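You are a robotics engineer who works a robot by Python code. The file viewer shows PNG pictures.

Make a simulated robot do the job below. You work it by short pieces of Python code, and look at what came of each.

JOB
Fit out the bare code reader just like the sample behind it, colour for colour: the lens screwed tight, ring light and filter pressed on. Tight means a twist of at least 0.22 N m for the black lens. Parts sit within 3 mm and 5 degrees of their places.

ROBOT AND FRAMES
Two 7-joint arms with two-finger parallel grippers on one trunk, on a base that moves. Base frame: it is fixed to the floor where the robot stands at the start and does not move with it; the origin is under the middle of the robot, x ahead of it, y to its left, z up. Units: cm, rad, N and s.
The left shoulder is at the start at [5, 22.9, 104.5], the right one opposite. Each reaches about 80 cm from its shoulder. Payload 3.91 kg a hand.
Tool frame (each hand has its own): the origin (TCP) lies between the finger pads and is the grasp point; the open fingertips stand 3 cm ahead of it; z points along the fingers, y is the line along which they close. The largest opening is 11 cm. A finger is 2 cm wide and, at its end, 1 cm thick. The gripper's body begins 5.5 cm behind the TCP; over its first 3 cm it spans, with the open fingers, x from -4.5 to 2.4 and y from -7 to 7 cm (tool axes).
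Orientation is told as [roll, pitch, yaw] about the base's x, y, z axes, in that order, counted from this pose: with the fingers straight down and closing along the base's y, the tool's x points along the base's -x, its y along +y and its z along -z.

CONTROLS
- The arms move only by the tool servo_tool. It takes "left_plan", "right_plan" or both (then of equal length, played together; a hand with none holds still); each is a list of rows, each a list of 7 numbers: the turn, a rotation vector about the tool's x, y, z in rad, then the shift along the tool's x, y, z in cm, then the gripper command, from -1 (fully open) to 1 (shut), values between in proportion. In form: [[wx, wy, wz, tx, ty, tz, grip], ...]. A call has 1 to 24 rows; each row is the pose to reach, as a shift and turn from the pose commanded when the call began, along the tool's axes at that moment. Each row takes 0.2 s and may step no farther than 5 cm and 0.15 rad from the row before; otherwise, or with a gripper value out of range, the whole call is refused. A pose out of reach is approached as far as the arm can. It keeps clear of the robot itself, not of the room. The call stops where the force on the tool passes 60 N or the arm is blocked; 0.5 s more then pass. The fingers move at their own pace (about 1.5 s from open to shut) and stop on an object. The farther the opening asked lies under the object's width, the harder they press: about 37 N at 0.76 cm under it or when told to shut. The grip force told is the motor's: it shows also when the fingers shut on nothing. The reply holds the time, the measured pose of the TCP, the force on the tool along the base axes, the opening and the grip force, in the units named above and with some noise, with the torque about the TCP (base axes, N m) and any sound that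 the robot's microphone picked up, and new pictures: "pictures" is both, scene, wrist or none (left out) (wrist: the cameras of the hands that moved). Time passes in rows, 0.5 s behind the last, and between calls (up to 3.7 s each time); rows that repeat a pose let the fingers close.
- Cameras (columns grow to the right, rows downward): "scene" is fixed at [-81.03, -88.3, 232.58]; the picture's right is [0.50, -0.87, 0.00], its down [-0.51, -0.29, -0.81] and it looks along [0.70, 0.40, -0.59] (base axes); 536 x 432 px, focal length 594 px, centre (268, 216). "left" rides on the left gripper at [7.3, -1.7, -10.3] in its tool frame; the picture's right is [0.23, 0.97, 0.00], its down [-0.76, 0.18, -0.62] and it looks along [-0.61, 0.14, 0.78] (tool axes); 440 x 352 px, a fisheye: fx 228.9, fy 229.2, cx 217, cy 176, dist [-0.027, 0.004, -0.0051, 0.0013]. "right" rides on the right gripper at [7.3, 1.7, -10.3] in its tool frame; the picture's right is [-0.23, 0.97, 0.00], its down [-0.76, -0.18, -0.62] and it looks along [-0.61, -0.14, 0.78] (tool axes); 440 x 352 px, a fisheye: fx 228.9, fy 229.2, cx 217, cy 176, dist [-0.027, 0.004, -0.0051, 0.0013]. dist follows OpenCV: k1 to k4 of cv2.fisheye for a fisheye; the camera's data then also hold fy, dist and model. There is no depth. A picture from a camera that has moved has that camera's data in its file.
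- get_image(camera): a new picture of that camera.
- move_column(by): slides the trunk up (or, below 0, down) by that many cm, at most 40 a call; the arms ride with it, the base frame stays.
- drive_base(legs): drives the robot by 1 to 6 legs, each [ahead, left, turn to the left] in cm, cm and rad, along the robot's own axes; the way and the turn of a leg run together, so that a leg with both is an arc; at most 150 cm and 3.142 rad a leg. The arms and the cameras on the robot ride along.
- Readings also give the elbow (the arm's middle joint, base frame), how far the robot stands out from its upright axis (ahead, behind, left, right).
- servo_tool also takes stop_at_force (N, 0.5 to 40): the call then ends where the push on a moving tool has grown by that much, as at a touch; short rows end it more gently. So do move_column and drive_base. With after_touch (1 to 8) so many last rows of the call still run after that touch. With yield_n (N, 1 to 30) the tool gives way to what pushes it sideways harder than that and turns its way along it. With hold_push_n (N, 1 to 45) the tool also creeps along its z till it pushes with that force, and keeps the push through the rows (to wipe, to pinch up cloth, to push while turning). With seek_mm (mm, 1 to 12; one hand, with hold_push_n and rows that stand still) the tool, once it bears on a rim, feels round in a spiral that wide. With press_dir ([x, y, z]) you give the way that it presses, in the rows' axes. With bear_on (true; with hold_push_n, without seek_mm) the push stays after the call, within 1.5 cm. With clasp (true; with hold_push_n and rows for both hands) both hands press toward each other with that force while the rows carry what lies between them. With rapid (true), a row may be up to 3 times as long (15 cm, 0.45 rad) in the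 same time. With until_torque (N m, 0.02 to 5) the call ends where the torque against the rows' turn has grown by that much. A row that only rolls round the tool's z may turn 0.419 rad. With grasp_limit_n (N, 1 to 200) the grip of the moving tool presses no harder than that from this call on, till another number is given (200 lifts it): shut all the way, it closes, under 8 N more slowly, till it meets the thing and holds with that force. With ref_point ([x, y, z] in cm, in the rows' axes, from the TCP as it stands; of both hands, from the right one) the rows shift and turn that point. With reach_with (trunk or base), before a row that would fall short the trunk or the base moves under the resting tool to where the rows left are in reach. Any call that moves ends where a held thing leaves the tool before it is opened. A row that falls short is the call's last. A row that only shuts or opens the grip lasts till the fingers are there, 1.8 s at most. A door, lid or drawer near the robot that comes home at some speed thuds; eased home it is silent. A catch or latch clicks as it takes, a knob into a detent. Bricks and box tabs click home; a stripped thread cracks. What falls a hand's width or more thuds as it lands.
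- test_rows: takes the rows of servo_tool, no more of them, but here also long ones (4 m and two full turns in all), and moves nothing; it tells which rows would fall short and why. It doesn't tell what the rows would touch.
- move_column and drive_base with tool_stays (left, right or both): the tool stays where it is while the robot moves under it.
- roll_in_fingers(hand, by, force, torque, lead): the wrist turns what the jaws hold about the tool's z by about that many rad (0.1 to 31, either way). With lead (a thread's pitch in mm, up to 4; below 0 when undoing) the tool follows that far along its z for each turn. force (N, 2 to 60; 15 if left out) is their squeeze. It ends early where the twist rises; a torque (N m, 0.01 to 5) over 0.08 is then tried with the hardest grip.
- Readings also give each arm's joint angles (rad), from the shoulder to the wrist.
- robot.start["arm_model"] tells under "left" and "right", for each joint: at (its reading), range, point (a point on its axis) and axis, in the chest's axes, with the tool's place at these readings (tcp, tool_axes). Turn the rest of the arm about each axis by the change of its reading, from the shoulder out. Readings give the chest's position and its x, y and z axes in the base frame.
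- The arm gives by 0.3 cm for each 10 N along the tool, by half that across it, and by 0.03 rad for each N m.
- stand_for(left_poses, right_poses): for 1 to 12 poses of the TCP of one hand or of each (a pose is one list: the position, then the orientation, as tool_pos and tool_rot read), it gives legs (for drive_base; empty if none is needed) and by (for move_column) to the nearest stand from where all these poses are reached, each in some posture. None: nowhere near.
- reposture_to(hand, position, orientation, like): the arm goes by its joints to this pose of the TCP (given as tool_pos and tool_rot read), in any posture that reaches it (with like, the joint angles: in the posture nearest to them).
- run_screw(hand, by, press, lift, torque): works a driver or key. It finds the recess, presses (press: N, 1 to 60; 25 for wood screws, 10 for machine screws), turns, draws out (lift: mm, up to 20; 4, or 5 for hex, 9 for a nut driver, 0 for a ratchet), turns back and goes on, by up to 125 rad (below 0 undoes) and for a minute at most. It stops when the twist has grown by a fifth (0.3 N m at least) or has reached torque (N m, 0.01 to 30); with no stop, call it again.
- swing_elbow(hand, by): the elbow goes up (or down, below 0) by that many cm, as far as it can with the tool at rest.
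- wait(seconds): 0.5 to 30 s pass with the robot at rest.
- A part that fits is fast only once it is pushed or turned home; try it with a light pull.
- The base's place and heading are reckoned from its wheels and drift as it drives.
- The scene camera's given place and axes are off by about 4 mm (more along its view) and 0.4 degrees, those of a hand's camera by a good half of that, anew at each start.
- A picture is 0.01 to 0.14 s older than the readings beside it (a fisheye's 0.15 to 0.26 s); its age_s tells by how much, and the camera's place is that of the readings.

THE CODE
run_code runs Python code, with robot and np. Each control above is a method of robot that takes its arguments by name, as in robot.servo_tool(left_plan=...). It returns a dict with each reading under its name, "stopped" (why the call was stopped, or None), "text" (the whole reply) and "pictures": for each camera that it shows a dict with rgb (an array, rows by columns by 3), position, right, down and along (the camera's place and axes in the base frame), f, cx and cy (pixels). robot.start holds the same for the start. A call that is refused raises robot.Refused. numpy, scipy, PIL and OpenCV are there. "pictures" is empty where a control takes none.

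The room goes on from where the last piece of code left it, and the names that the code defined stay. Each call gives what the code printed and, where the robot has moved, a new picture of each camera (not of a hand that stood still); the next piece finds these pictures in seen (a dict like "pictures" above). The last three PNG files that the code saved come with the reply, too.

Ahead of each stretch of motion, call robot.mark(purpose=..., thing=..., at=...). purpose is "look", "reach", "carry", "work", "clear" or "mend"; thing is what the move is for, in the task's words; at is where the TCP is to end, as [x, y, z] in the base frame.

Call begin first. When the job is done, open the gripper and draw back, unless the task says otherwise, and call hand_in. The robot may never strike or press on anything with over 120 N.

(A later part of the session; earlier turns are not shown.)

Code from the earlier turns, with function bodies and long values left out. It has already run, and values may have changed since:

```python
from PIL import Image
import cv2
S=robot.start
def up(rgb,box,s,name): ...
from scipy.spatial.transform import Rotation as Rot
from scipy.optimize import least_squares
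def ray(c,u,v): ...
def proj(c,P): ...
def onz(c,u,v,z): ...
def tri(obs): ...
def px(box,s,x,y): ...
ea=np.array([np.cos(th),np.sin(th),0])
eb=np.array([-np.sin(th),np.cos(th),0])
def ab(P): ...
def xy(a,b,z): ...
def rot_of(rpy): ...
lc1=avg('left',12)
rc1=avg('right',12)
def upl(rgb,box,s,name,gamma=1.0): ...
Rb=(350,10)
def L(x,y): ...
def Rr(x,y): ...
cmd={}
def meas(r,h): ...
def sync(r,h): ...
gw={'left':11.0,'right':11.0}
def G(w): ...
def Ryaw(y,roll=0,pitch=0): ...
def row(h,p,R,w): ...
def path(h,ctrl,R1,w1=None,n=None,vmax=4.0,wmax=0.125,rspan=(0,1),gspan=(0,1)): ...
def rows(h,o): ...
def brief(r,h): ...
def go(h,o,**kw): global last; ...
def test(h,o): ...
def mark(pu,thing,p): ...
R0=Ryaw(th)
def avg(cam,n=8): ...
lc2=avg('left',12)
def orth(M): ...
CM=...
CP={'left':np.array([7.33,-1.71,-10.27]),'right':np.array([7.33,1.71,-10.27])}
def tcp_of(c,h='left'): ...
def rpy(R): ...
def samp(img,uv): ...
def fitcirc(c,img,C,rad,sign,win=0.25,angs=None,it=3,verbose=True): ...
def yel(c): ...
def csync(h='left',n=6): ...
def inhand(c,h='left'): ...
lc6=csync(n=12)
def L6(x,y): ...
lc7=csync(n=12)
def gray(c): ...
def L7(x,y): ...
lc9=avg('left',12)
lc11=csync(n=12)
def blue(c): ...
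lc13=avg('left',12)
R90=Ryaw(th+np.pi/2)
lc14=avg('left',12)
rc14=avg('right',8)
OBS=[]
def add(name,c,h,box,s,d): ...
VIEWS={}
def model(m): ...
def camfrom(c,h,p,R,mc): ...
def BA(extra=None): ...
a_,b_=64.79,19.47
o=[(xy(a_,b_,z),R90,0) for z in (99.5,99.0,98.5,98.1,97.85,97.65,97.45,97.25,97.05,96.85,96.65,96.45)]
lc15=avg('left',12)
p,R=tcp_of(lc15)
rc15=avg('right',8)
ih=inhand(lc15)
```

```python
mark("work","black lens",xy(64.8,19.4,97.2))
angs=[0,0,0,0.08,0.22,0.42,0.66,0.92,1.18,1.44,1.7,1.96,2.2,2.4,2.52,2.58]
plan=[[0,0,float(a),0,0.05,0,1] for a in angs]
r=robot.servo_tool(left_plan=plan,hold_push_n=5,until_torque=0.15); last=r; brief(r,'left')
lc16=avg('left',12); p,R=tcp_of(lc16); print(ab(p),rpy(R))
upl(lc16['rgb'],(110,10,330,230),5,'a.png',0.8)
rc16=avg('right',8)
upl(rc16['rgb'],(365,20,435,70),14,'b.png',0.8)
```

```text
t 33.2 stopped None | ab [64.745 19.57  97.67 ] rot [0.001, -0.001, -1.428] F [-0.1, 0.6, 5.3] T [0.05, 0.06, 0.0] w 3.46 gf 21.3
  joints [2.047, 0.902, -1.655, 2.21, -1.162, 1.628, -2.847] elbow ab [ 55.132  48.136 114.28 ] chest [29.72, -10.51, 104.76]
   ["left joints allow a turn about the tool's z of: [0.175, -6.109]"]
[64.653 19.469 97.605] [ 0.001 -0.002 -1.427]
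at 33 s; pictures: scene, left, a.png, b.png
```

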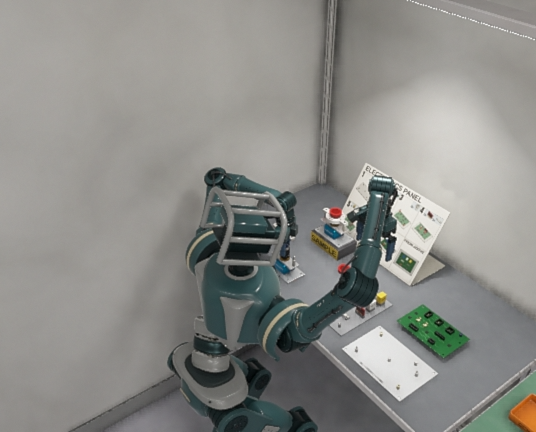

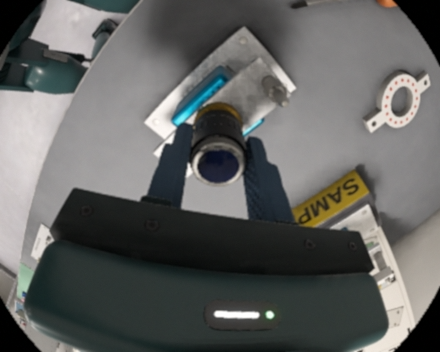

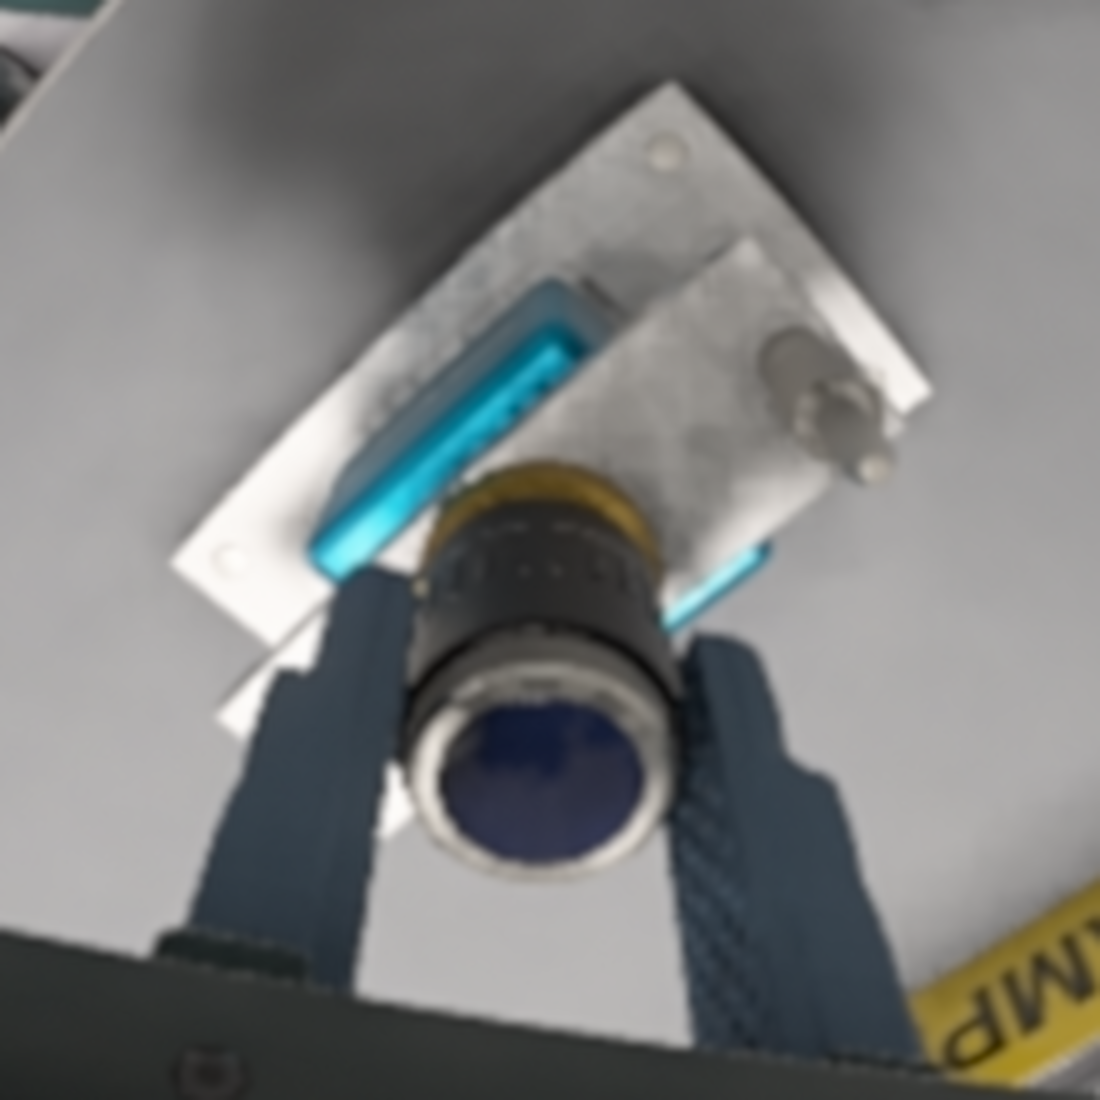

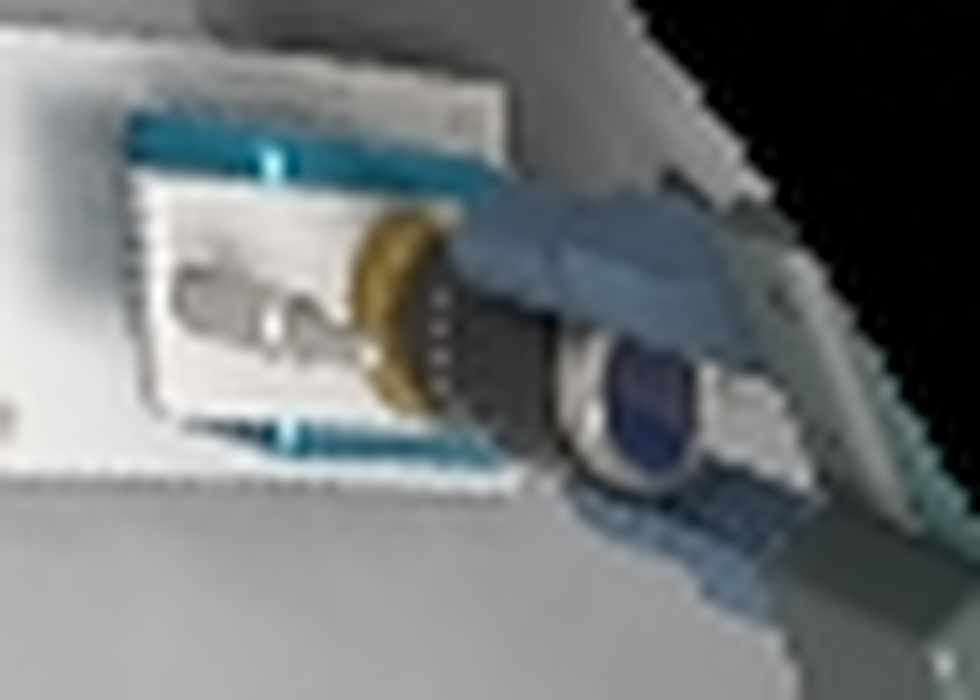

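```python
add('16',lc16,'left',(110,10),5,dict(bnl=(673,80),bfl=(936,392),bnr=(169,563),snl=(666,151),snr=(229,559),tnl=(750,237),tnr=(214,715),pL=(874,466),tfr=(387,843)))
m,mc,poses=BA()
ih=inhand(lc16)
fitcirc(ih,blue(lc16),xy(0,0.1,-0.14),1.15,-1,win=0.35)
for z in (-5.5,-5.7,-5.9): fitcirc(ih,yel(lc16),xy(0.15,0.1,z),1.9,-1,win=0.3,angs=np.r_[110:250:5])
for c in (rc14,rc15,rc16):
    b=blue(c)[30:70,395:430]; 
    yy,xx=np.mgrid[30:70,395:430]; a=c['rgb'][30:70,395:430]; w=np.clip((a[...,2]-a[...,1])-18,0,None)*((a[...,1]-a[...,0])<12)
    u,v=(w*xx).sum()/w.sum(),(w*yy).sum()/w.sum(); print(u,v)
    p,d=ray(c,u,v); t=(19.4-p@eb)/(d@eb); print(ab(p+t*d))
```

```text
{'a0': np.float64(64.788), 'b0': np.float64(19.381), 'psi': np.float64(0.001), 'bx': np.float64(4.008), 'by': np.float64(7.007), 'zb': np.float64(86.466), 'sx': np.float64(3.027), 'sy': np.float64(6.028), 'zs': np.float64(86.447), 'tx': np.float64(1.971), 'ty': np.float64(5.985), 'zt': np.float64(91.347), 'd': np.float64(5.193), 'zp': np.float64(95.848), 'zn': np.float64(92.98)}
sd [0.056 0.056 0.004 0.026 0.042 0.292 0.022 0.037 0.292 0.018 0.039 0.271 0.037 0.257 0.267 0.089 0.068 0.232 0.002 0.003 0.004]
{'left': array([ 0.198, -0.112, -0.064, -0.001,  0.001,  0.001]), 'right': array([ 0.014,  0.093,  0.067,  0.004, -0.001, -0.001])} rms px 0.3156566161111643
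14 pose [ 64.776  19.406 100.06 ] [ 0.    -0.     1.156] neck in hand [-0.026 -0.012 -7.08 ] nominal cam [ 0.183  0.098 -7.139]
9 pose [65.024 19.411 94.585] [-0.002 -0.004 -0.42 ] neck in hand [-0.242 -0.029 -1.605] nominal cam [-0.038  0.085 -1.664]
7 pose [65.147 19.145 96.165] [-0.001 -0.003 -0.417] neck in hand [-0.369  0.234 -3.184] nominal cam [-0.164  0.347 -3.244]
6 pose [64.937 19.375 99.857] [ 0.003  0.003 -0.413] neck in hand [-0.126 -0.012 -6.878] nominal cam [ 0.082  0.099 -6.937]
11 pose [75.913 17.708 96.111] [ 0.    -0.003 -0.412] neck in hand [-11.138   1.651  -3.097] nominal cam [-10.935   1.75   -3.166]
1 pose [ 71.73   12.654 114.607] [ 0.     0.    -0.418] neck in hand [ -6.995   6.666 -21.629] nominal cam [ -6.785   6.758 -21.697]
r1 pose [ 66.014 -21.075 124.375] [-0.001 -0.001 -0.419] neck in hand [ -1.609  40.46  -31.373] nominal cam [ -1.588  40.516 -31.165]
15 pose [64.822 19.485 97.965] [ 0.    -0.001  1.154] neck in hand [-0.107  0.033 -4.986] nominal cam [ 0.099  0.144 -5.045]
16 pose [64.684 19.471 97.552] [ 0.001 -0.002 -1.4  ] neck in hand [ 0.122  0.032 -4.573] nominal cam [ 0.328  0.145 -4.632]
circle [ 0.082  0.071 -0.14 ] dia 2.299 rms 0.014 60
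circle [ 0.43  -0.095 -5.5  ] dia 4.329 rms 0.085 28
circle [ 0.524 -0.076 -5.7  ] dia 4.377 rms 0.086 28
circle [ 0.628 -0.057 -5.9  ] dia 4.446 rms 0.087 28
418.1928838951311 50.98689138576779
[64.892 19.4   99.794]
412.13085106382977 48.87872340425532
[64.92 19.4  97.85]
410.8771084337349 50.616867469879516
[65.4   19.4   97.431]
at 33 s; pictures: none, as the robot has not moved
```

```python
lc16b=avg('left',12); p,R=tcp_of(lc16b); print(ab(p),rpy(R),lc16b['age_s'])
print(np.abs(lc16b['rgb']-lc16['rgb']).mean(), np.abs(np.asarray(seen['left']['rgb'],float)-lc16['rgb']).mean(), np.abs(np.asarray(seen['left']['rgb'],float)-lc16b['rgb']).mean())
upl(lc16b['rgb'],(110,10,330,230),5,'a.png',0.8)
upl(lc16b['rgb'],(180,90,260,190),11,'b.png',0.6)
upl(lc13['rgb'],(180,90,260,190),11,'c.png',0.6)
```

```text
[64.653 19.469 97.605] [ 0.001 -0.002 -1.427] 0.206
2.3857264046717175 1.5672113535927454 1.066994877754821
at 33 s; pictures: a.png, b.png, c.png
```

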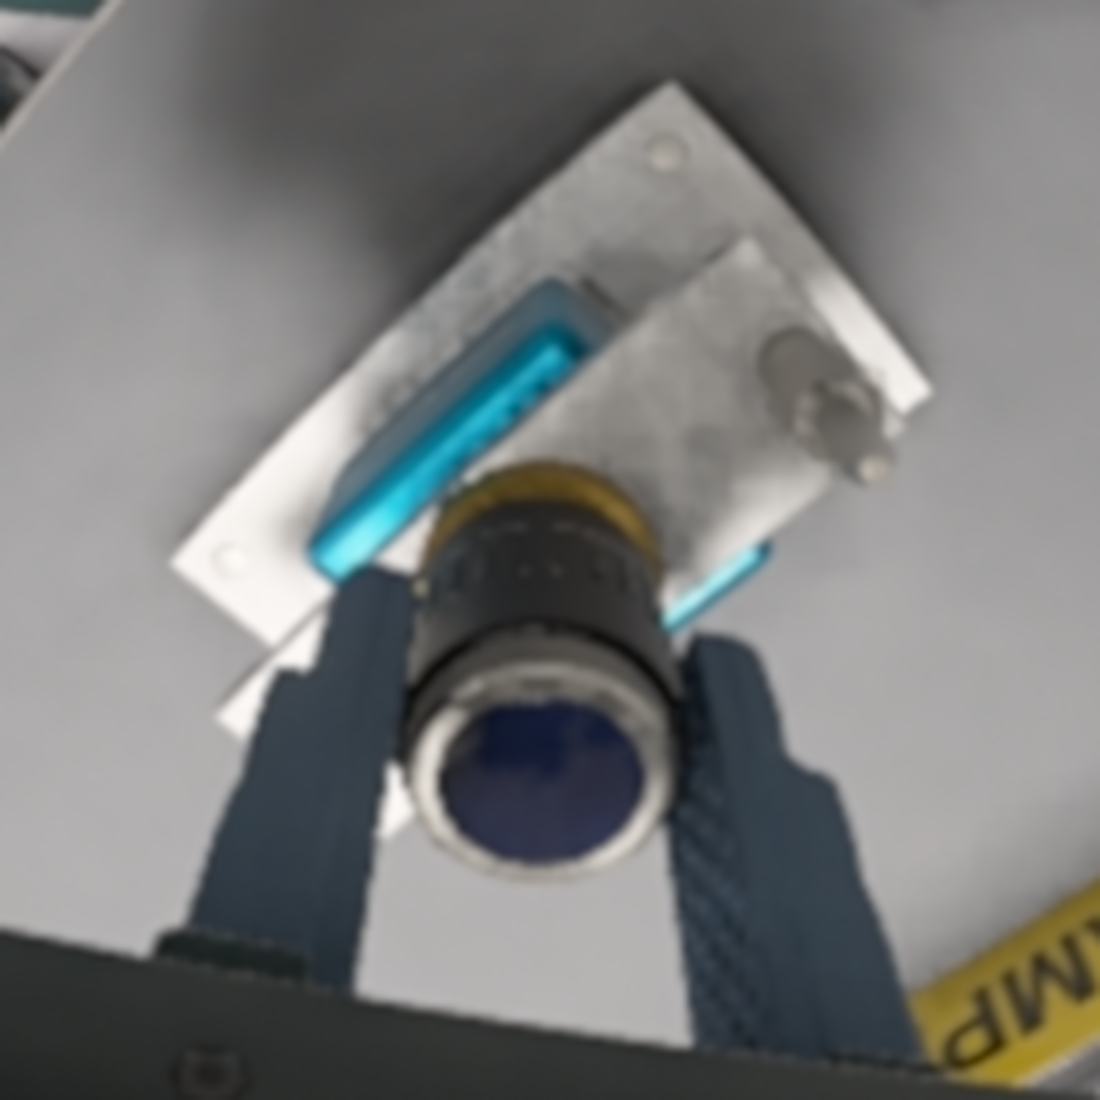

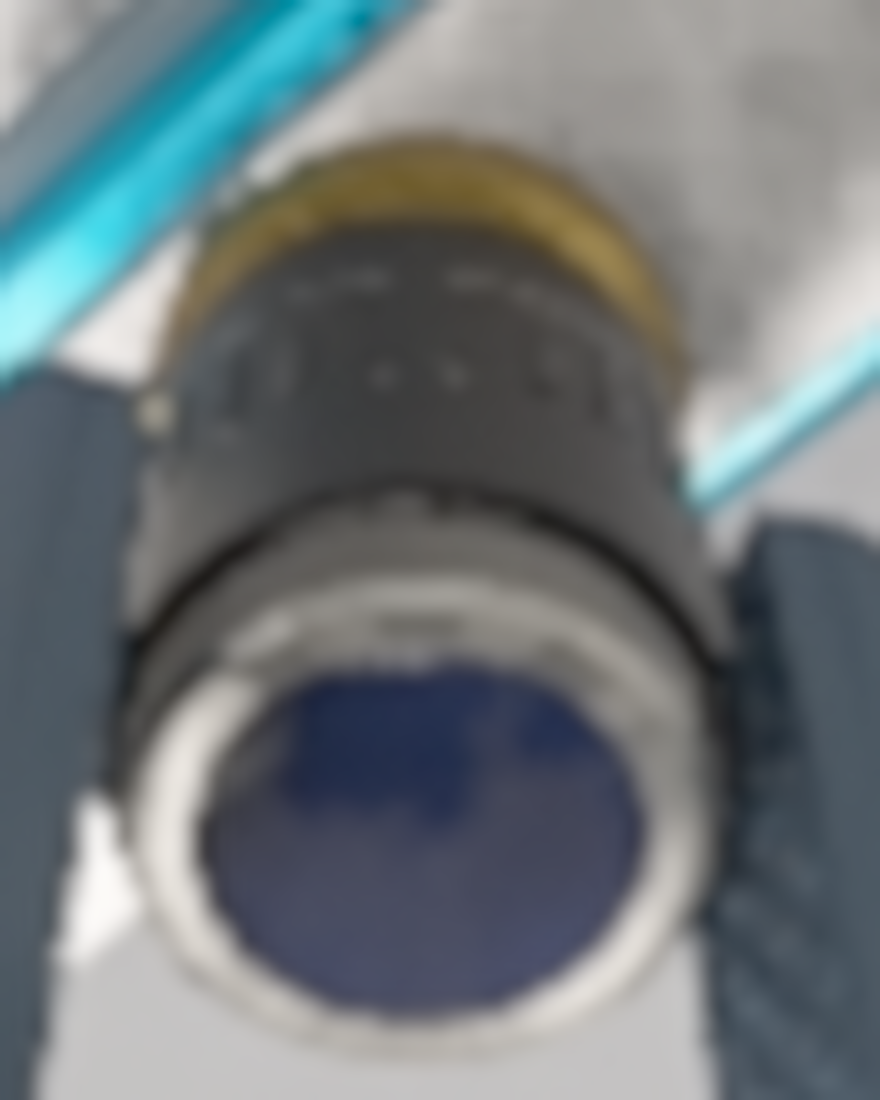

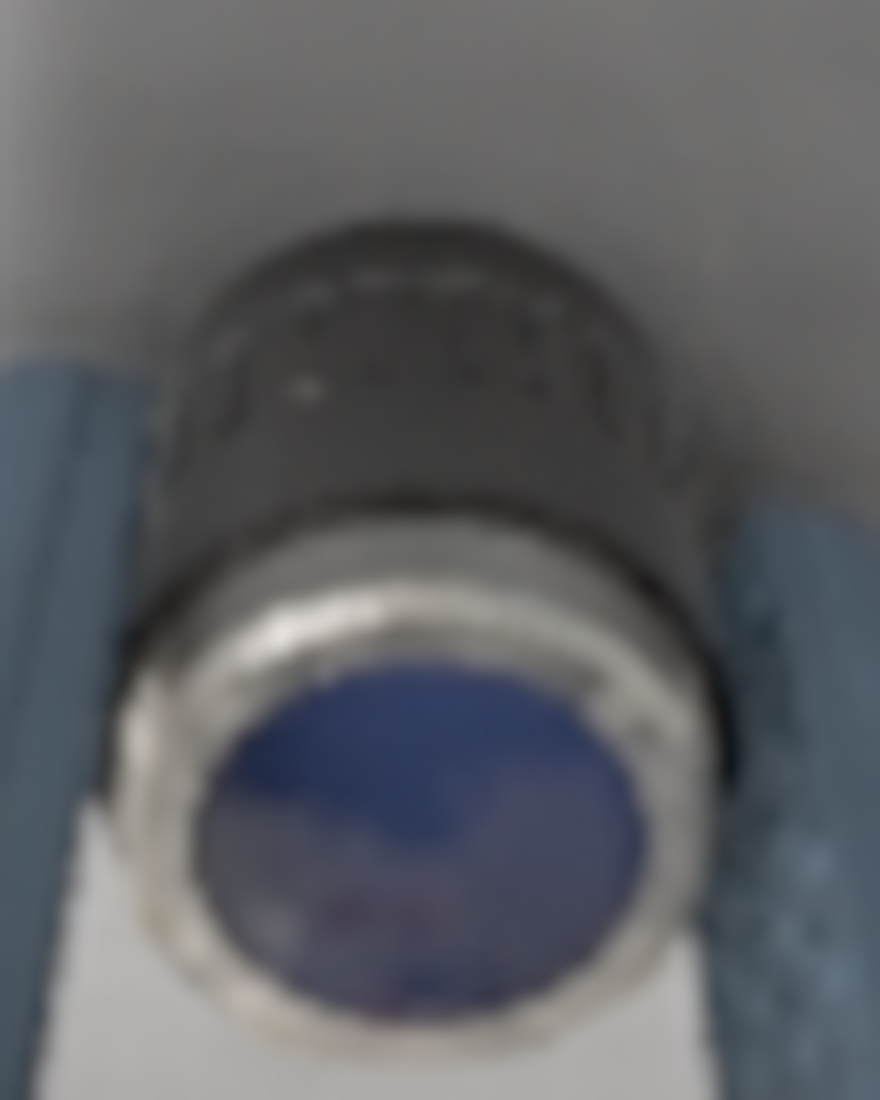

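```python
plan=[[0,0,0,0,0,-float(d),1] for d in (0.12,0.22,0.32,0.4,0.4,0.4)]
r=robot.servo_tool(left_plan=plan,stop_at_force=10); last=r; brief(r,'left')
lc17=avg('left',12); p,R=tcp_of(lc17); print(ab(p),rpy(R))
upl(lc17['rgb'],(110,10,330,230),5,'a.png',0.8)
```

```text
t 34.5 stopped None | ab [64.754 19.574 97.68 ] rot [-0.001, -0.001, -1.428] F [0.3, -0.8, -9.3] T [-0.06, -0.01, -0.06] w 3.46 gf 22.2
  joints [2.047, 0.902, -1.653, 2.21, -1.161, 1.63, -2.843] elbow ab [ 55.132  48.136 114.28 ] chest [29.78, -10.52, 104.74]
   ['left_mean force: [-0.65, -1.07, -7.92]', 'right_mean force: [-0.01, 0.36, 0.06]', "left joints allow a turn about the tool's z of: [0.175, -6.109]"]
[64.651 19.471 97.603] [ 0.    -0.002 -1.426]
at 35 s; pictures: scene, a.png
```

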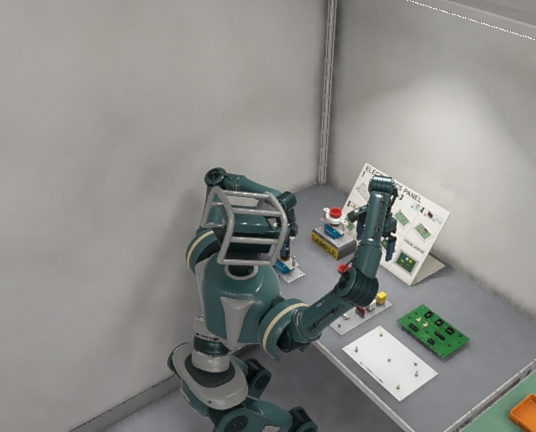

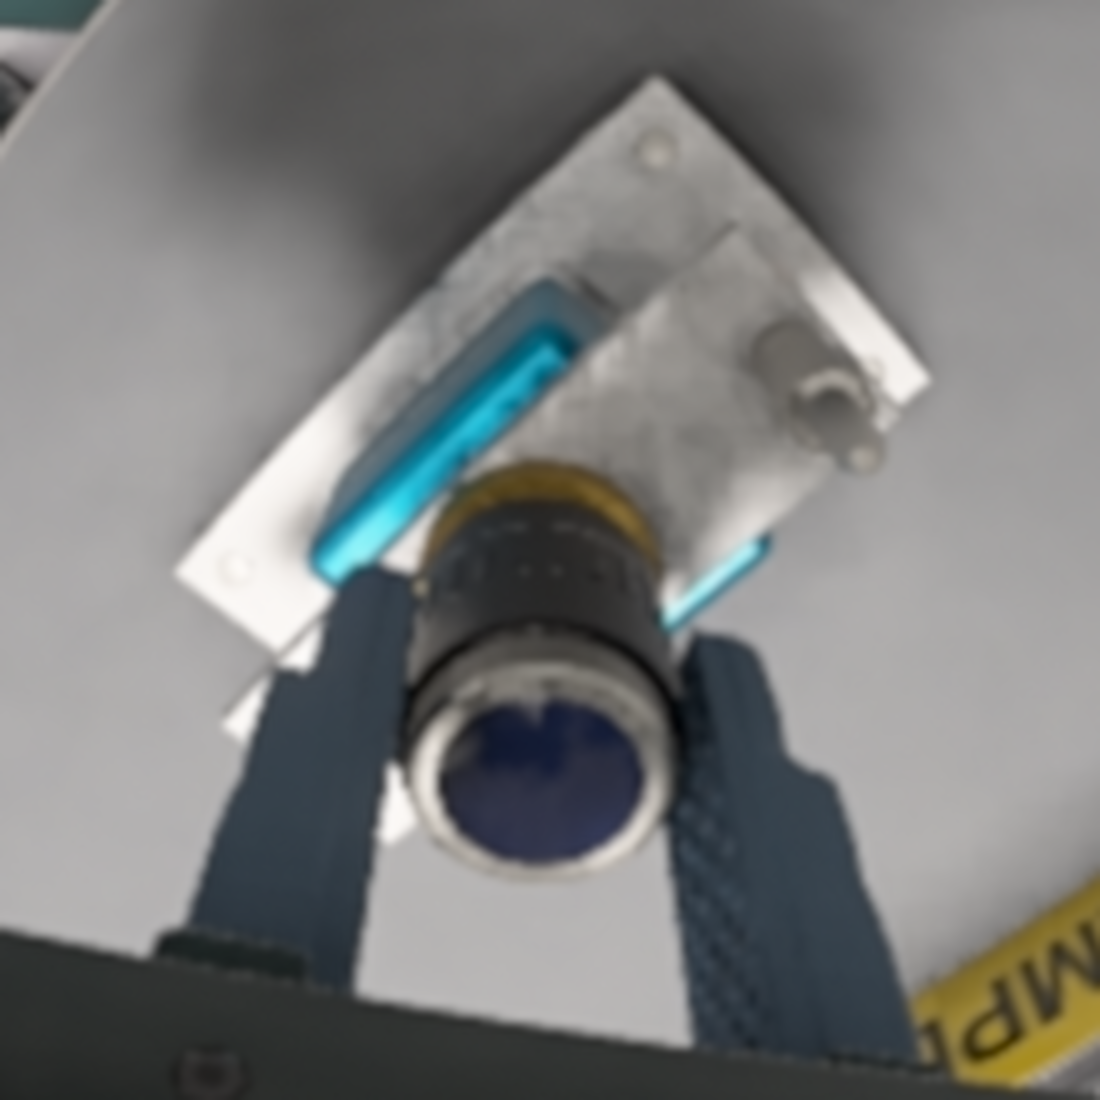

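```python
mark("work","black lens",xy(64.8,19.4,96.8))
r=robot.servo_tool(left_plan=[[0,0,0,0,0,0.25,1]]); brief(r,'left')
r=robot.roll_in_fingers(hand='left',by=31,force=15,torque=0.3,lead=2.5); last=r
print(r['text'])
lc18=avg('left',12); p,R=tcp_of(lc18); print(ab(p),rpy(R))
upl(lc18['rgb'],(110,10,330,230),5,'a.png',0.8)
rc18=avg('right',8)
upl(rc18['rgb'],(365,20,435,70),14,'b.png',0.8)
```

```text
t 34.9 stopped None | ab [64.745 19.57  97.68 ] rot [0.001, -0.001, -1.427] F [2.0, 1.9, -0.9] T [0.06, 0.04, -0.01] w 3.46 gf 21.6
  joints [2.046, 0.901, -1.651, 2.21, -1.162, 1.63, -2.841] elbow ab [ 55.132  48.136 114.28 ] chest [29.77, -10.49, 104.77]
   ["left joints allow a turn about the tool's z of: [0.175, -6.109]"]
t: 93.6
left_tool_pos: [67.13, -7.9, 97.31]
left_tool_rot: [-0.008, -0.015, -1.263]
left_ft_force: [-0.7, 0.3, 0.3]
left_mean force: [-0.16, -0.03, 0.01]
left_wrist_torque: [0.0, 0.0, -0.02]
left_width: 5.42
left_gripper_force: 0.0
left_joint angles: [1.438, 0.805, -0.976, 2.215, -1.335, 2.007, -2.552]
left_elbow: [72.6, 18.67, 102.74]
right_tool_pos: [52.33, -45.56, 124.38]
right_tool_rot: [-0.001, -0.001, -0.419]
right_ft_force: [0.5, 0.2, 0.0]
right_mean force: [-0.04, -0.32, -0.07]
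right_wrist_torque: [0.01, 0.0, 0.01]
right_width: 10.99
right_gripper_force: 0.1
right_joint angles: [-0.25, 2.557, 0.909, 1.421, 2.538, -1.967, 0.667]
right_elbow: [26.0, -50.83, 130.5]
trunk travel left (down, up): [-26.7, 23.6]
robot x, y, heading: [29.23, -10.45, -0.42]
stands out: [39.6, 29.5, 51.1, 46.2]
chest position: [29.75, -10.51, 104.73]
chest axes: [[0.9143, -0.405, 0.0], [0.405, 0.9143, 0.0], [0.0, 0.0, 1.0]]
fingers rolled: 15.533
strokes: 6
[64.839 19.401 97.311] [-0.006 -0.014 -1.263]
at 94 s; pictures: scene, left, a.png, b.png
```

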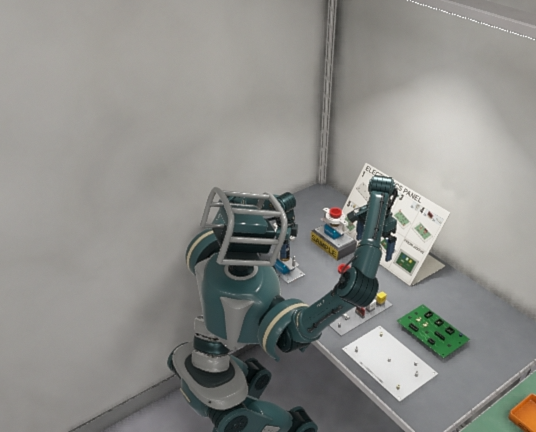

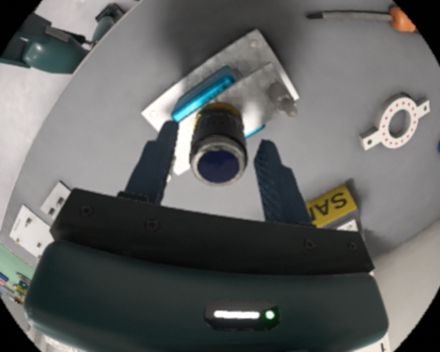

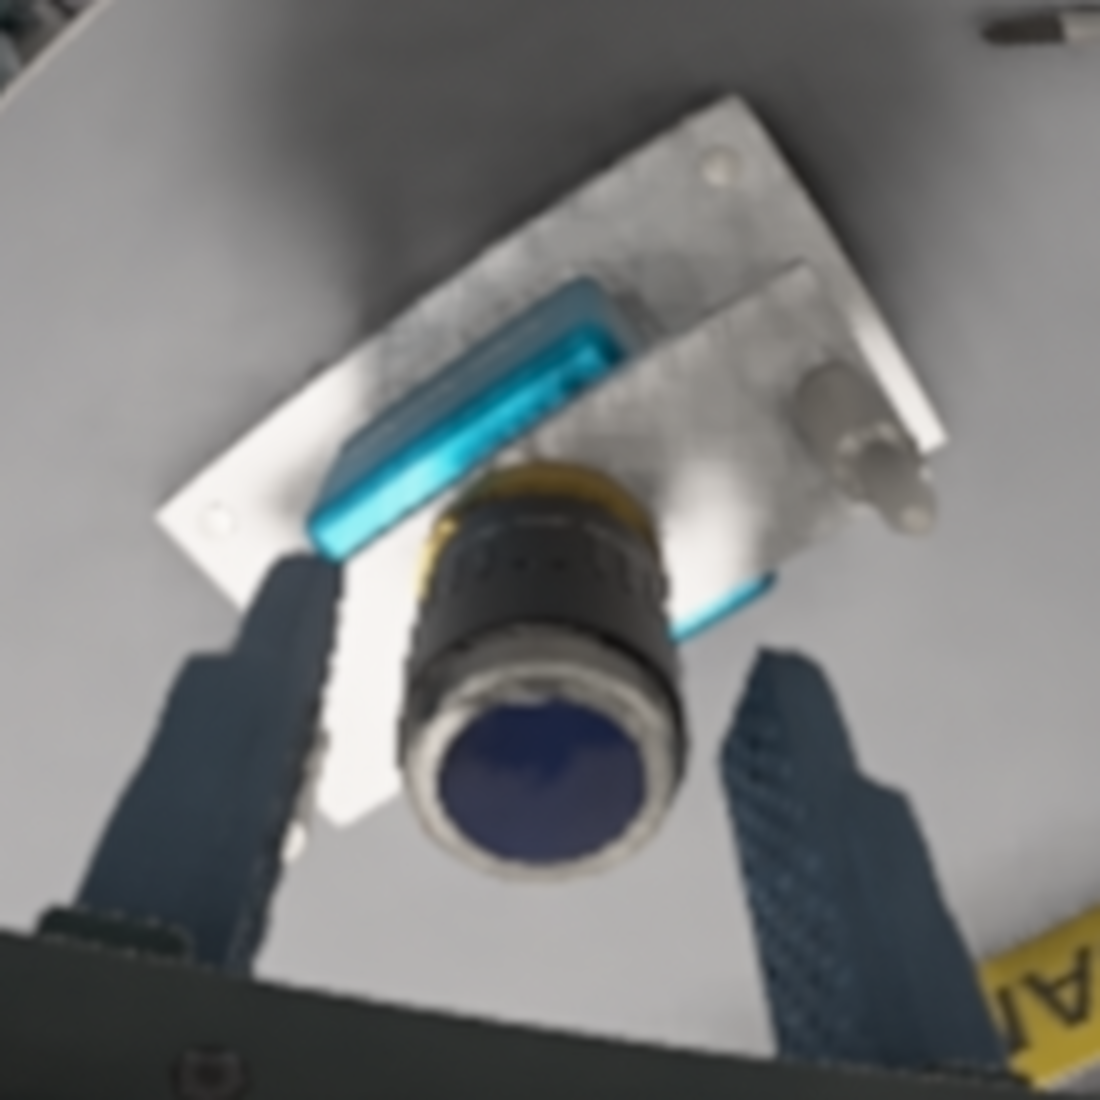

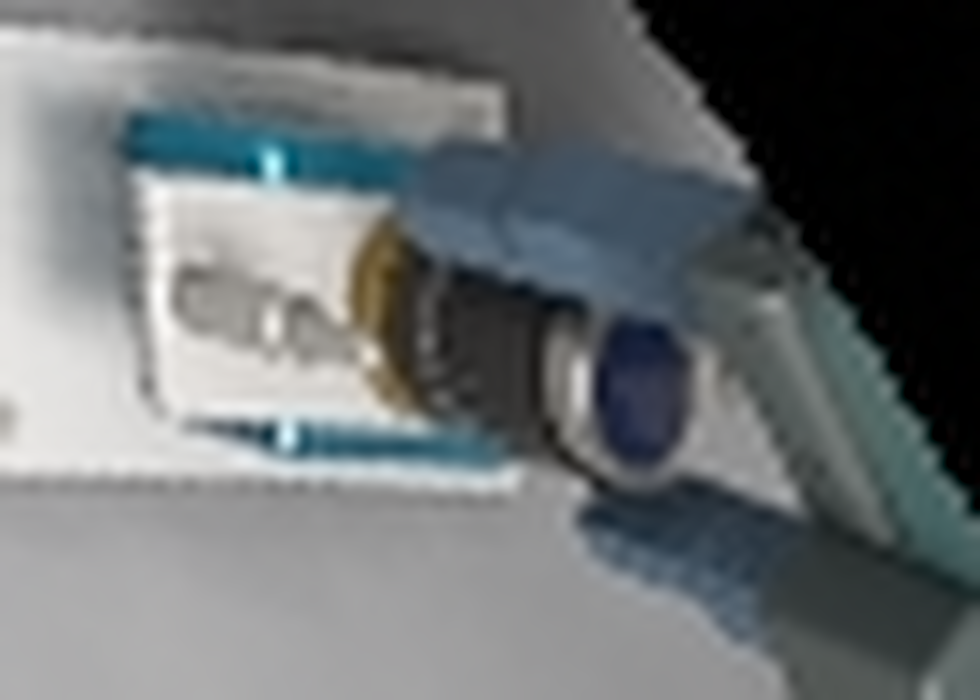

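```python
print({k:v for k,v in r.items() if k not in S or k=='stopped'})
add('18',lc18,'left',(110,10),5,dict(bnl=(735,93),bfl=(949,441),bnr=(153,518),snl=(716,165),snr=(216,518),tnl=(808,259),pL=(915,517),tfr=(343,829),pR=(292,841)))
add('17',lc17,'left',(110,10),5,dict(bnl=(657,74),bfl=(933,380),bnr=(174,572),snl=(652,147),snr=(234,566),tnl=(734,226),tnr=(220,724),pL=(862,456),tfr=(391,846)))
OBS=[o for o in OBS if o[0]!='16']; VIEWS.pop('16')
m,mc,poses=BA()
def bcam(n): return camfrom(VIEWS[n][0],VIEWS[n][1],*poses[n],mc[VIEWS[n][1]])
for n in ('15','17','18'):
    c=bcam(n)
    for z in (poses[n][0][2]-0.3,poses[n][0][2]):
        fitcirc(c,blue(c),xy(64.79,19.38,z),1.16,-1,win=0.3)
for c in (rc15,rc16,rc18):
    c=camfrom(c,'right',*poses['r1'],mc['right'])
    for z in (97.0,97.5): fitcirc(c,blue(c),xy(64.8,19.4,z),1.16,-1,win=0.5,angs=np.r_[-100:100:5])
```

```text
{'stopped': None, 'left_mean force': [-0.16, -0.03, 0.01], 'right_mean force': [-0.04, -0.32, -0.07], 'fingers rolled': 15.533, 'strokes': 6}
{'a0': np.float64(64.791), 'b0': np.float64(19.364), 'psi': np.float64(0.002), 'bx': np.float64(4.009), 'by': np.float64(7.0), 'zb': np.float64(86.496), 'sx': np.float64(3.031), 'sy': np.float64(6.013), 'zs': np.float64(86.466), 'tx': np.float64(1.976), 'ty': np.float64(5.974), 'zt': np.float64(91.384), 'd': np.float64(5.174), 'zp': np.float64(95.86), 'zn': np.float64(92.993)}
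sd [0.056 0.051 0.004 0.025 0.04  0.286 0.021 0.036 0.286 0.017 0.037 0.267 0.036 0.254 0.263 0.087 0.066 0.232 0.002 0.003 0.004]
{'left': array([ 0.175, -0.121, -0.063, -0.001,  0.002,  0.002]), 'right': array([ 0.006,  0.101,  0.065,  0.004, -0.001, -0.002])} rms px 1.2695983476549715
14 pose [ 64.776  19.403 100.077] [ 0.    -0.     1.156] neck in hand [-0.039 -0.016 -7.084] nominal cam [ 0.166  0.107 -7.134]
9 pose [65.032 19.413 94.585] [-0.003 -0.003 -0.42 ] neck in hand [-0.245 -0.047 -1.592] nominal cam [-0.051  0.08  -1.642]
7 pose [65.153 19.146 96.167] [-0.001 -0.003 -0.417] neck in hand [-0.371  0.218 -3.173] nominal cam [-0.174  0.344 -3.224]
6 pose [64.951 19.377 99.845] [ 0.002  0.004 -0.412] neck in hand [-0.135 -0.029 -6.852] nominal cam [ 0.07   0.094 -6.903]
11 pose [75.919 17.709 96.105] [ 0.    -0.003 -0.411] neck in hand [-11.139   1.639  -3.078] nominal cam [-10.945   1.742  -3.15 ]
1 pose [ 71.741  12.654 114.598] [ 0.    -0.    -0.418] neck in hand [ -7.007   6.653 -21.604] nominal cam [ -6.788   6.75  -21.672]
r1 pose [ 66.015 -21.074 124.375] [-0.001 -0.001 -0.419] neck in hand [ -1.605  40.443 -31.359] nominal cam [ -1.591  40.493 -31.152]
15 pose [64.813 19.479 97.974] [ 0.    -0.001  1.155] neck in hand [-0.118  0.021 -4.982] nominal cam [ 0.083  0.146 -5.032]
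18 pose [64.755 19.39  97.262] [-0.005 -0.013 -1.264] neck in hand [-0.013  0.032 -4.27 ] nominal cam [ 0.187  0.157 -4.32 ]
17 pose [64.739 19.485 97.586] [ 0.    -0.003 -1.427] neck in hand [ 0.119 -0.02  -4.594] nominal cam [ 0.319  0.105 -4.643]
circle [64.848 19.542 97.674] dia 2.39 rms 0.009 60
circle [64.898 19.327 97.974] dia 2.322 rms 0.009 60
circle [64.737 19.437 97.286] dia 2.344 rms 0.014 60
circle [64.581 19.592 97.586] dia 2.278 rms 0.013 60
circle [64.781 19.346 96.962] dia 2.387 rms 0.015 60
circle [64.599 19.477 97.262] dia 2.318 rms 0.015 60
circle [64.821 20.259 97.   ] dia 2.306 rms 0.035 40
circle [64.734 19.734 97.5  ] dia 2.278 rms 0.038 40
circle [64.832 19.519 97.   ] dia 2.207 rms 0.019 40
circle [64.752 19.001 97.5  ] dia 2.174 rms 0.019 40
circle [64.727 19.28  97.   ] dia 2.25 rms 0.03 40
circle [64.648 18.769 97.5  ] dia 2.227 rms 0.031 40
at 94 s; pictures: none, as the robot has not moved
```

```python
mark("work","black lens",xy(64.8,19.4,96.9))
r=robot.swing_elbow(hand='left',by=20); last=r; brief(r,'left')
```

```text
t 95.8 stopped None | ab [64.891 19.535 97.15 ] rot [-0.006, -0.01, -1.261] F [0.2, -0.6, 0.5] T [0.03, -0.01, -0.01] w 5.42 gf 0.2
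  joints [2.531, 0.778, -2.224, 2.215, -0.984, 1.293, -2.854] elbow ab [ 50.892  45.748 123.09 ] chest [29.77, -10.5, 104.78]
at 96 s; pictures: scene
```

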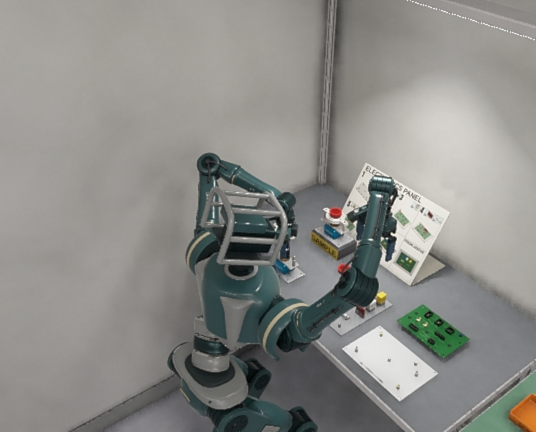

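```python
cmd['left']=(xy(64.84,19.46,97.2),rot_of([-0.006,-0.011,-1.262])); gw['left']=5.4
g=xy(64.8,19.42,97.1)
ys=np.cumsum([0.1,0.25,0.38,0.4,0.4,0.4,0.4,0.35,0.22,0.1])
o=[(g,Ryaw(-1.262+y),4.8) for y in ys]
go('left',o)
r=robot.roll_in_fingers(hand='left',by=31,force=15,torque=0.3,lead=1.5); last=r
brief(r,'left'); print({k:v for k,v in r.items() if k not in S or k=='stopped'})
lc19=avg('left',12); p,R=tcp_of(lc19); print(ab(p),rpy(R))
upl(lc19['rgb'],(110,10,330,230),5,'a.png',0.8)
rc19=avg('right',8)
upl(rc19['rgb'],(365,20,435,70),14,'b.png',0.8)
```

```text
t 98.2 stopped None | ab [64.791 19.415 97.12 ] rot [-0.002, -0.005, 1.743] F [-1.1, 0.1, 0.1] T [-0.01, 0.02, 0.05] w 4.79 gf 0.0
  joints [2.501, 0.778, -2.187, 2.211, -0.997, 1.325, 0.173] elbow ab [ 51.547  45.345 122.84 ] chest [29.75, -10.52, 104.74]
   ["left joints allow a turn about the tool's z of: [3.316, -2.967]"]
t 134.2 stopped the twist at the wrist rose to the torque asked for | ab [64.817 19.481 96.94 ] rot [0.001, -0.007, 1.127] F [0.2, 0.2, 0.6] T [0.0, 0.0, 0.03] w 5.39 gf 0.0
  joints [1.78, 0.887, -1.379, 2.213, -1.248, 1.777, -0.225] elbow ab [ 57.343  47.614 109.55 ] chest [29.75, -10.51, 104.74]
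   ['left_mean force: [0.05, -0.04, 0.05]', 'right_mean force: [-0.1, 0.05, -0.05]', 'fingers rolled: 7.47', 'strokes: 5', 'stopped: the twist at the wrist rose to the torque asked for']
{'stopped': 'the twist at the wrist rose to the torque asked for', 'left_mean force': [0.05, -0.04, 0.05], 'right_mean force': [-0.1, 0.05, -0.05], 'fingers rolled': 7.47, 'strokes': 5}
[64.789 19.479 96.941] [-0.    -0.007  1.127]
at 134 s; pictures: scene, left, a.png, b.png
```

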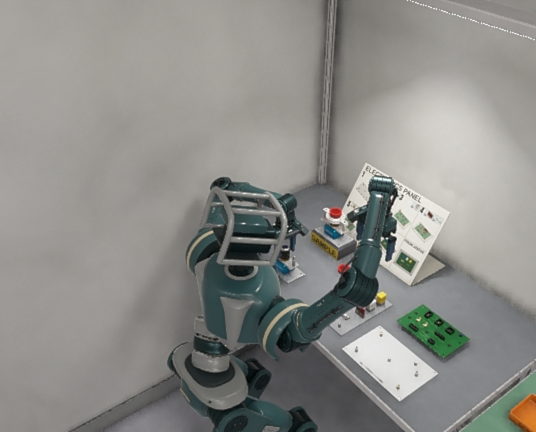

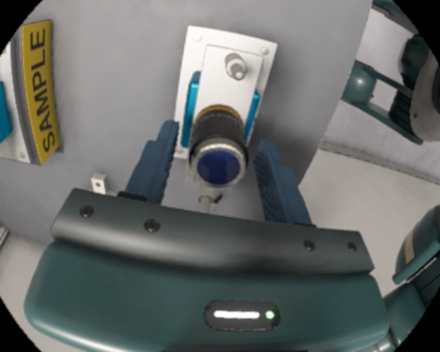

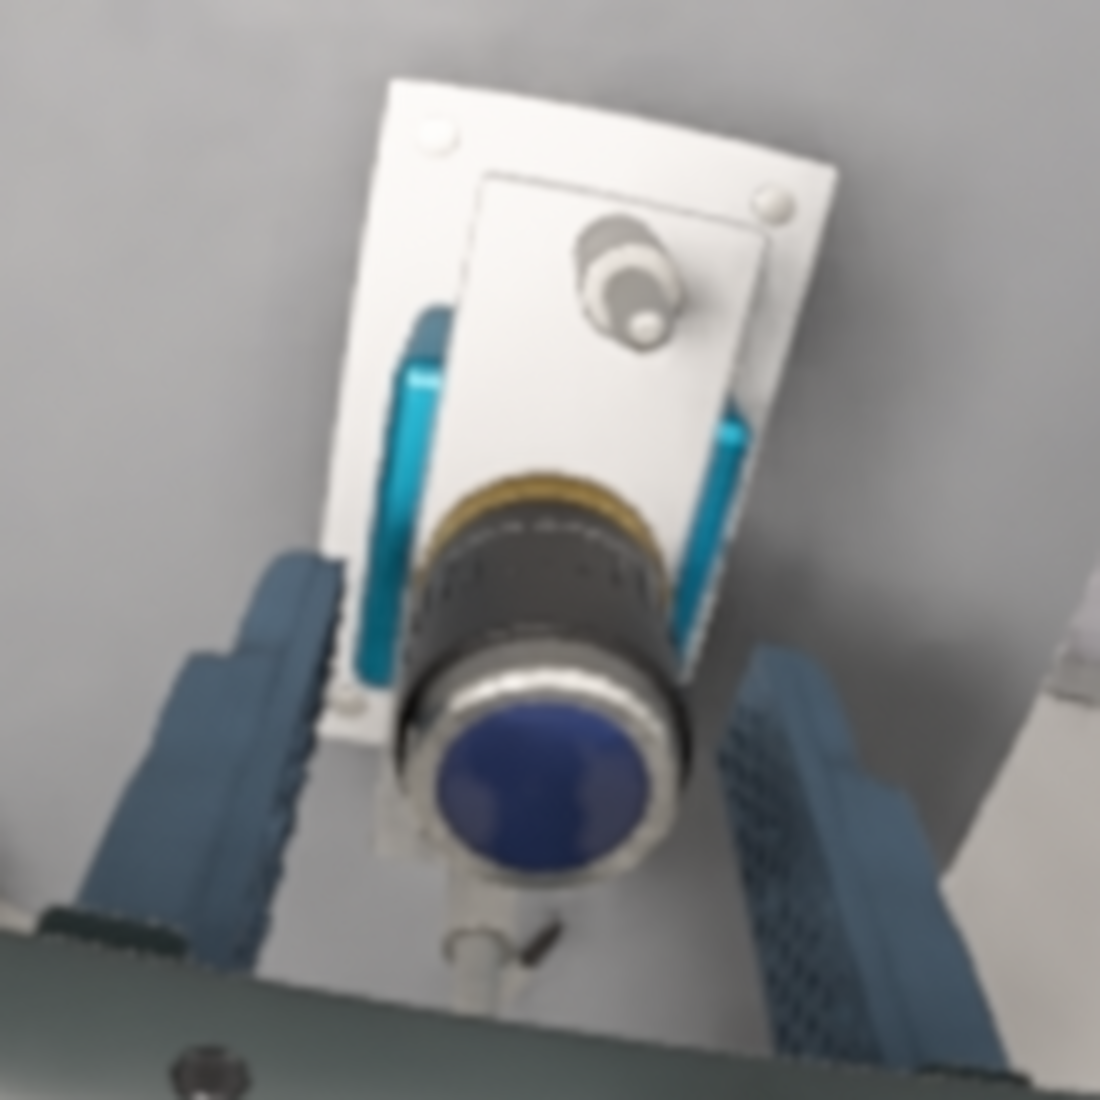

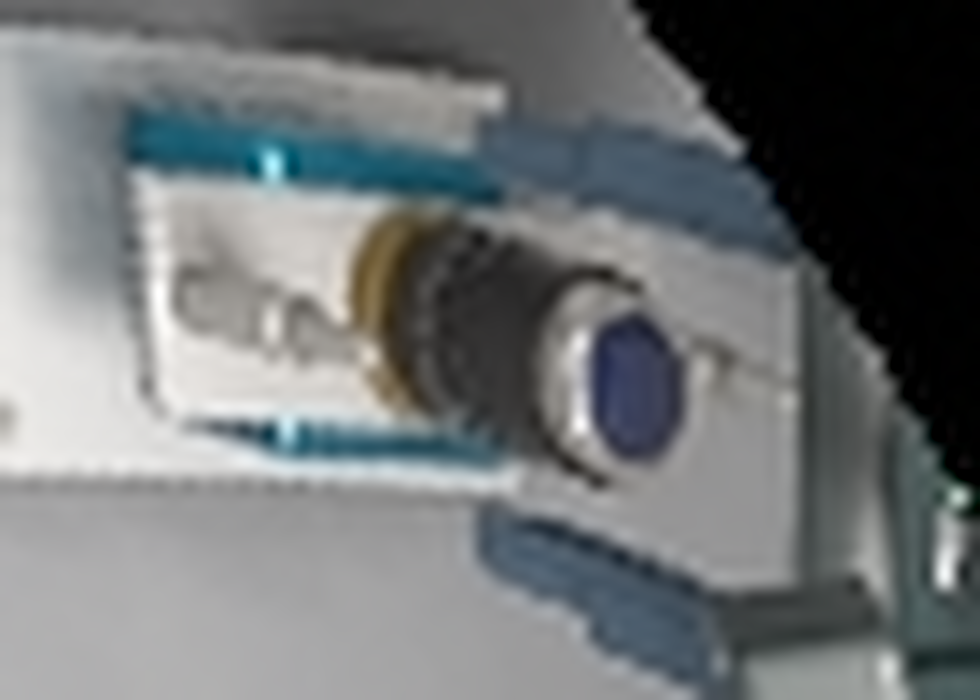

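```python
OBS=[o for o in OBS if not(o[0]=='18' and o[1] in('pR','tfr'))]
add('19',lc19,'left',(110,10),5,dict(bfr=(391,78),bnr=(839,169),tfr=(486,173),tnr=(772,236),pR=(645,325),sfr=(437,135),snr=(773,205),sfl=(343,703),tfl=(377,853)))
m,mc,poses=BA()
M=model(m)
for n,k,uv in OBS:
    e=proj(bcam(n),M[k])[0]-uv
    if np.linalg.norm(e)>1.2: print('outlier',n,k,e)
c=bcam('19')
for z in (96.6,96.8,97.0): fitcirc(c,blue(c),xy(64.79,19.38,z),1.16,-1,win=0.3)
def draw(c,curves,box,s,name,gamma=0.7):
    a=np.asarray(c['rgb'],float)[box[1]:box[3],box[0]:box[2]]
    a=cv2.resize(a,None,fx=s,fy=s,interpolation=cv2.INTER_LANCZOS4); a=(255*(np.clip(a,0,255)/255)**gamma).astype('uint8').copy()
    for Pts,col in curves:
        for u,v in proj(c,Pts): cv2.circle(a,(int(round((u-box[0]+.5)*s-.5)),int(round((v-box[1]+.5)*s-.5))),2,col,-1)
    Image.fromarray(a).save(name)
def circ(C,r,n=48): t=np.linspace(0,2*np.pi,n,endpoint=False); return np.array(C)+r*(np.cos(t)[:,None]*ea+np.sin(t)[:,None]*eb)
N=lambda z: xy(m[0],m[1],z)
draw(c,[(circ(N(m[11]),1.92),(255,0,0)),(circ(N(m[11]+.6),1.92),(0,255,0)),(circ(N(m[11]+.6),1.72),(0,255,255)),(circ(N(96.75),1.17),(255,0,255))],(180,90,260,195),11,'a.png')
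c=camfrom(rc19,'right',*poses['r1'],mc['right'])
draw(c,[(circ(N(m[11]),1.92),(255,0,0)),(circ(N(m[11]+.6),1.92),(0,255,0)),(circ(N(96.75),1.17),(255,0,255))],(380,25,425,60),22,'b.png')
# ring light from view 11, 1 and 2
c11=bcam('11');c1=bcam('1');cr=bcam('r1')
RLo={'hR':[(c11,*px((315,130),12,256,362)),(c1,*px((290,100),10,182,284)),(cr,*px(Rb,10,644,790))],
     'hL':[(c11,*px((315,130),12,882,552)),(c1,*px((290,100),10,575,409)),(cr,*px(Rb,10,843,792)),(camfrom(lc2,'left',*tcp_of(lc2),mc['left']),322,8.7)]}
for k,o in RLo.items(): X,e=tri(o); print(k,ab(X),e)
for z in (87.2,87.5):
    print(z,[ab(onz(*o[i],z)) for o in RLo.values() for i in (0,1)])
    fitcirc(c11,gray(c11),xy(78.1,36.8,z),3.55,-1,win=0.4,angs=np.r_[-60:60:5,120:240:5]); fitcirc(c1,gray(c1),xy(78.1,36.8,z),3.55,-1,win=0.4,angs=np.r_[-60:60:5,120:240:5])
    fitcirc(c11,gray(c11),xy(78.1,36.8,z),2.0,1,win=0.4)
```

```text
{'a0': np.float64(64.769), 'b0': np.float64(19.379), 'psi': np.float64(0.002), 'bx': np.float64(4.003), 'by': np.float64(7.003), 'zb': np.float64(86.485), 'sx': np.float64(3.028), 'sy': np.float64(6.017), 'zs': np.float64(86.465), 'tx': np.float64(1.97), 'ty': np.float64(5.979), 'zt': np.float64(91.375), 'd': np.float64(5.189), 'zp': np.float64(95.868), 'zn': np.float64(92.999)}
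sd [0.05  0.046 0.004 0.024 0.04  0.284 0.02  0.035 0.284 0.016 0.036 0.265 0.036 0.253 0.262 0.083 0.06  0.232 0.002 0.003 0.004]
{'left': array([ 0.209, -0.098, -0.064, -0.   ,  0.002,  0.002]), 'right': array([ 0.012,  0.105,  0.065,  0.004, -0.001, -0.002])} rms px 0.317445046129823
14 pose [ 64.766  19.435 100.063] [ 0.    -0.     1.156] neck in hand [-0.058 -0.005 -7.064] nominal cam [ 0.174  0.106 -7.117]
9 pose [65.029 19.408 94.604] [-0.003 -0.004 -0.42 ] neck in hand [-0.266 -0.028 -1.604] nominal cam [-0.042  0.083 -1.658]
7 pose [65.154 19.144 96.181] [-0.001 -0.003 -0.417] neck in hand [-0.395  0.235 -3.18 ] nominal cam [-0.169  0.345 -3.234]
6 pose [64.95  19.375 99.866] [ 0.002  0.003 -0.412] neck in hand [-0.157 -0.014 -6.867] nominal cam [ 0.074  0.097 -6.921]
11 pose [75.918 17.712 96.11 ] [ 0.    -0.003 -0.411] neck in hand [-11.161   1.652  -3.076] nominal cam [-10.939   1.739  -3.147]
1 pose [ 71.74   12.662 114.604] [ 0.    -0.    -0.418] neck in hand [ -7.027   6.658 -21.605] nominal cam [ -6.787   6.75  -21.67 ]
r1 pose [ 66.014 -21.074 124.375] [-0.001 -0.001 -0.419] neck in hand [ -1.625  40.457 -31.353] nominal cam [ -1.591  40.499 -31.148]
15 pose [64.808 19.512 97.973] [ 0.    -0.001  1.155] neck in hand [-0.138  0.037 -4.974] nominal cam [ 0.091  0.148 -5.027]
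18 pose [64.773 19.396 97.2  ] [-0.006 -0.013 -1.264] neck in hand [-0.045  0.012 -4.2  ] nominal cam [ 0.182  0.123 -4.253]
17 pose [64.722 19.479 97.582] [ 0.    -0.003 -1.427] neck in hand [ 0.098 -0.013 -4.583] nominal cam [ 0.326  0.098 -4.636]
19 pose [64.806 19.411 96.965] [ 0.001 -0.006  1.127] neck in hand [-0.057  0.033 -3.965] nominal cam [ 0.17   0.144 -4.018]
outlier 19 sfl [ 1.665 -0.251]
circle [64.769 19.553 96.6  ] dia 2.476 rms 0.008 60
circle [64.799 19.406 96.8  ] dia 2.431 rms 0.008 60
circle [64.828 19.26  97.   ] dia 2.384 rms 0.008 60
hR [78.261 32.188 86.839] [0.03, 0.01, 0.02]
hL [78.243 42.651 86.851] [0.08, 0.05, 0.11, 0.14]
87.2 [array([78.047, 31.872, 87.2  ]), array([78.135, 31.983, 87.2  ]), array([78.033, 42.033, 87.2  ]), array([78.101, 42.289, 87.2  ])]
circle [78.046 36.991 87.2  ] dia 7.109 rms 0.019 48
circle [78.114 37.182 87.2  ] dia 7.212 rms 0.026 48
circle [78.04  37.004 87.2  ] dia 4.012 rms 0.02 60
87.5 [array([77.895, 31.623, 87.5  ]), array([78.024, 31.816, 87.5  ]), array([77.882, 41.625, 87.5  ]), array([77.99 , 42.039, 87.5  ])]
circle [77.894 36.662 87.5  ] dia 6.999 rms 0.019 48
circle [78.004 36.974 87.5  ] dia 7.154 rms 0.027 48
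circle [77.889 36.675 87.5  ] dia 3.95 rms 0.02 60
at 134 s; pictures: a.png, b.png
```

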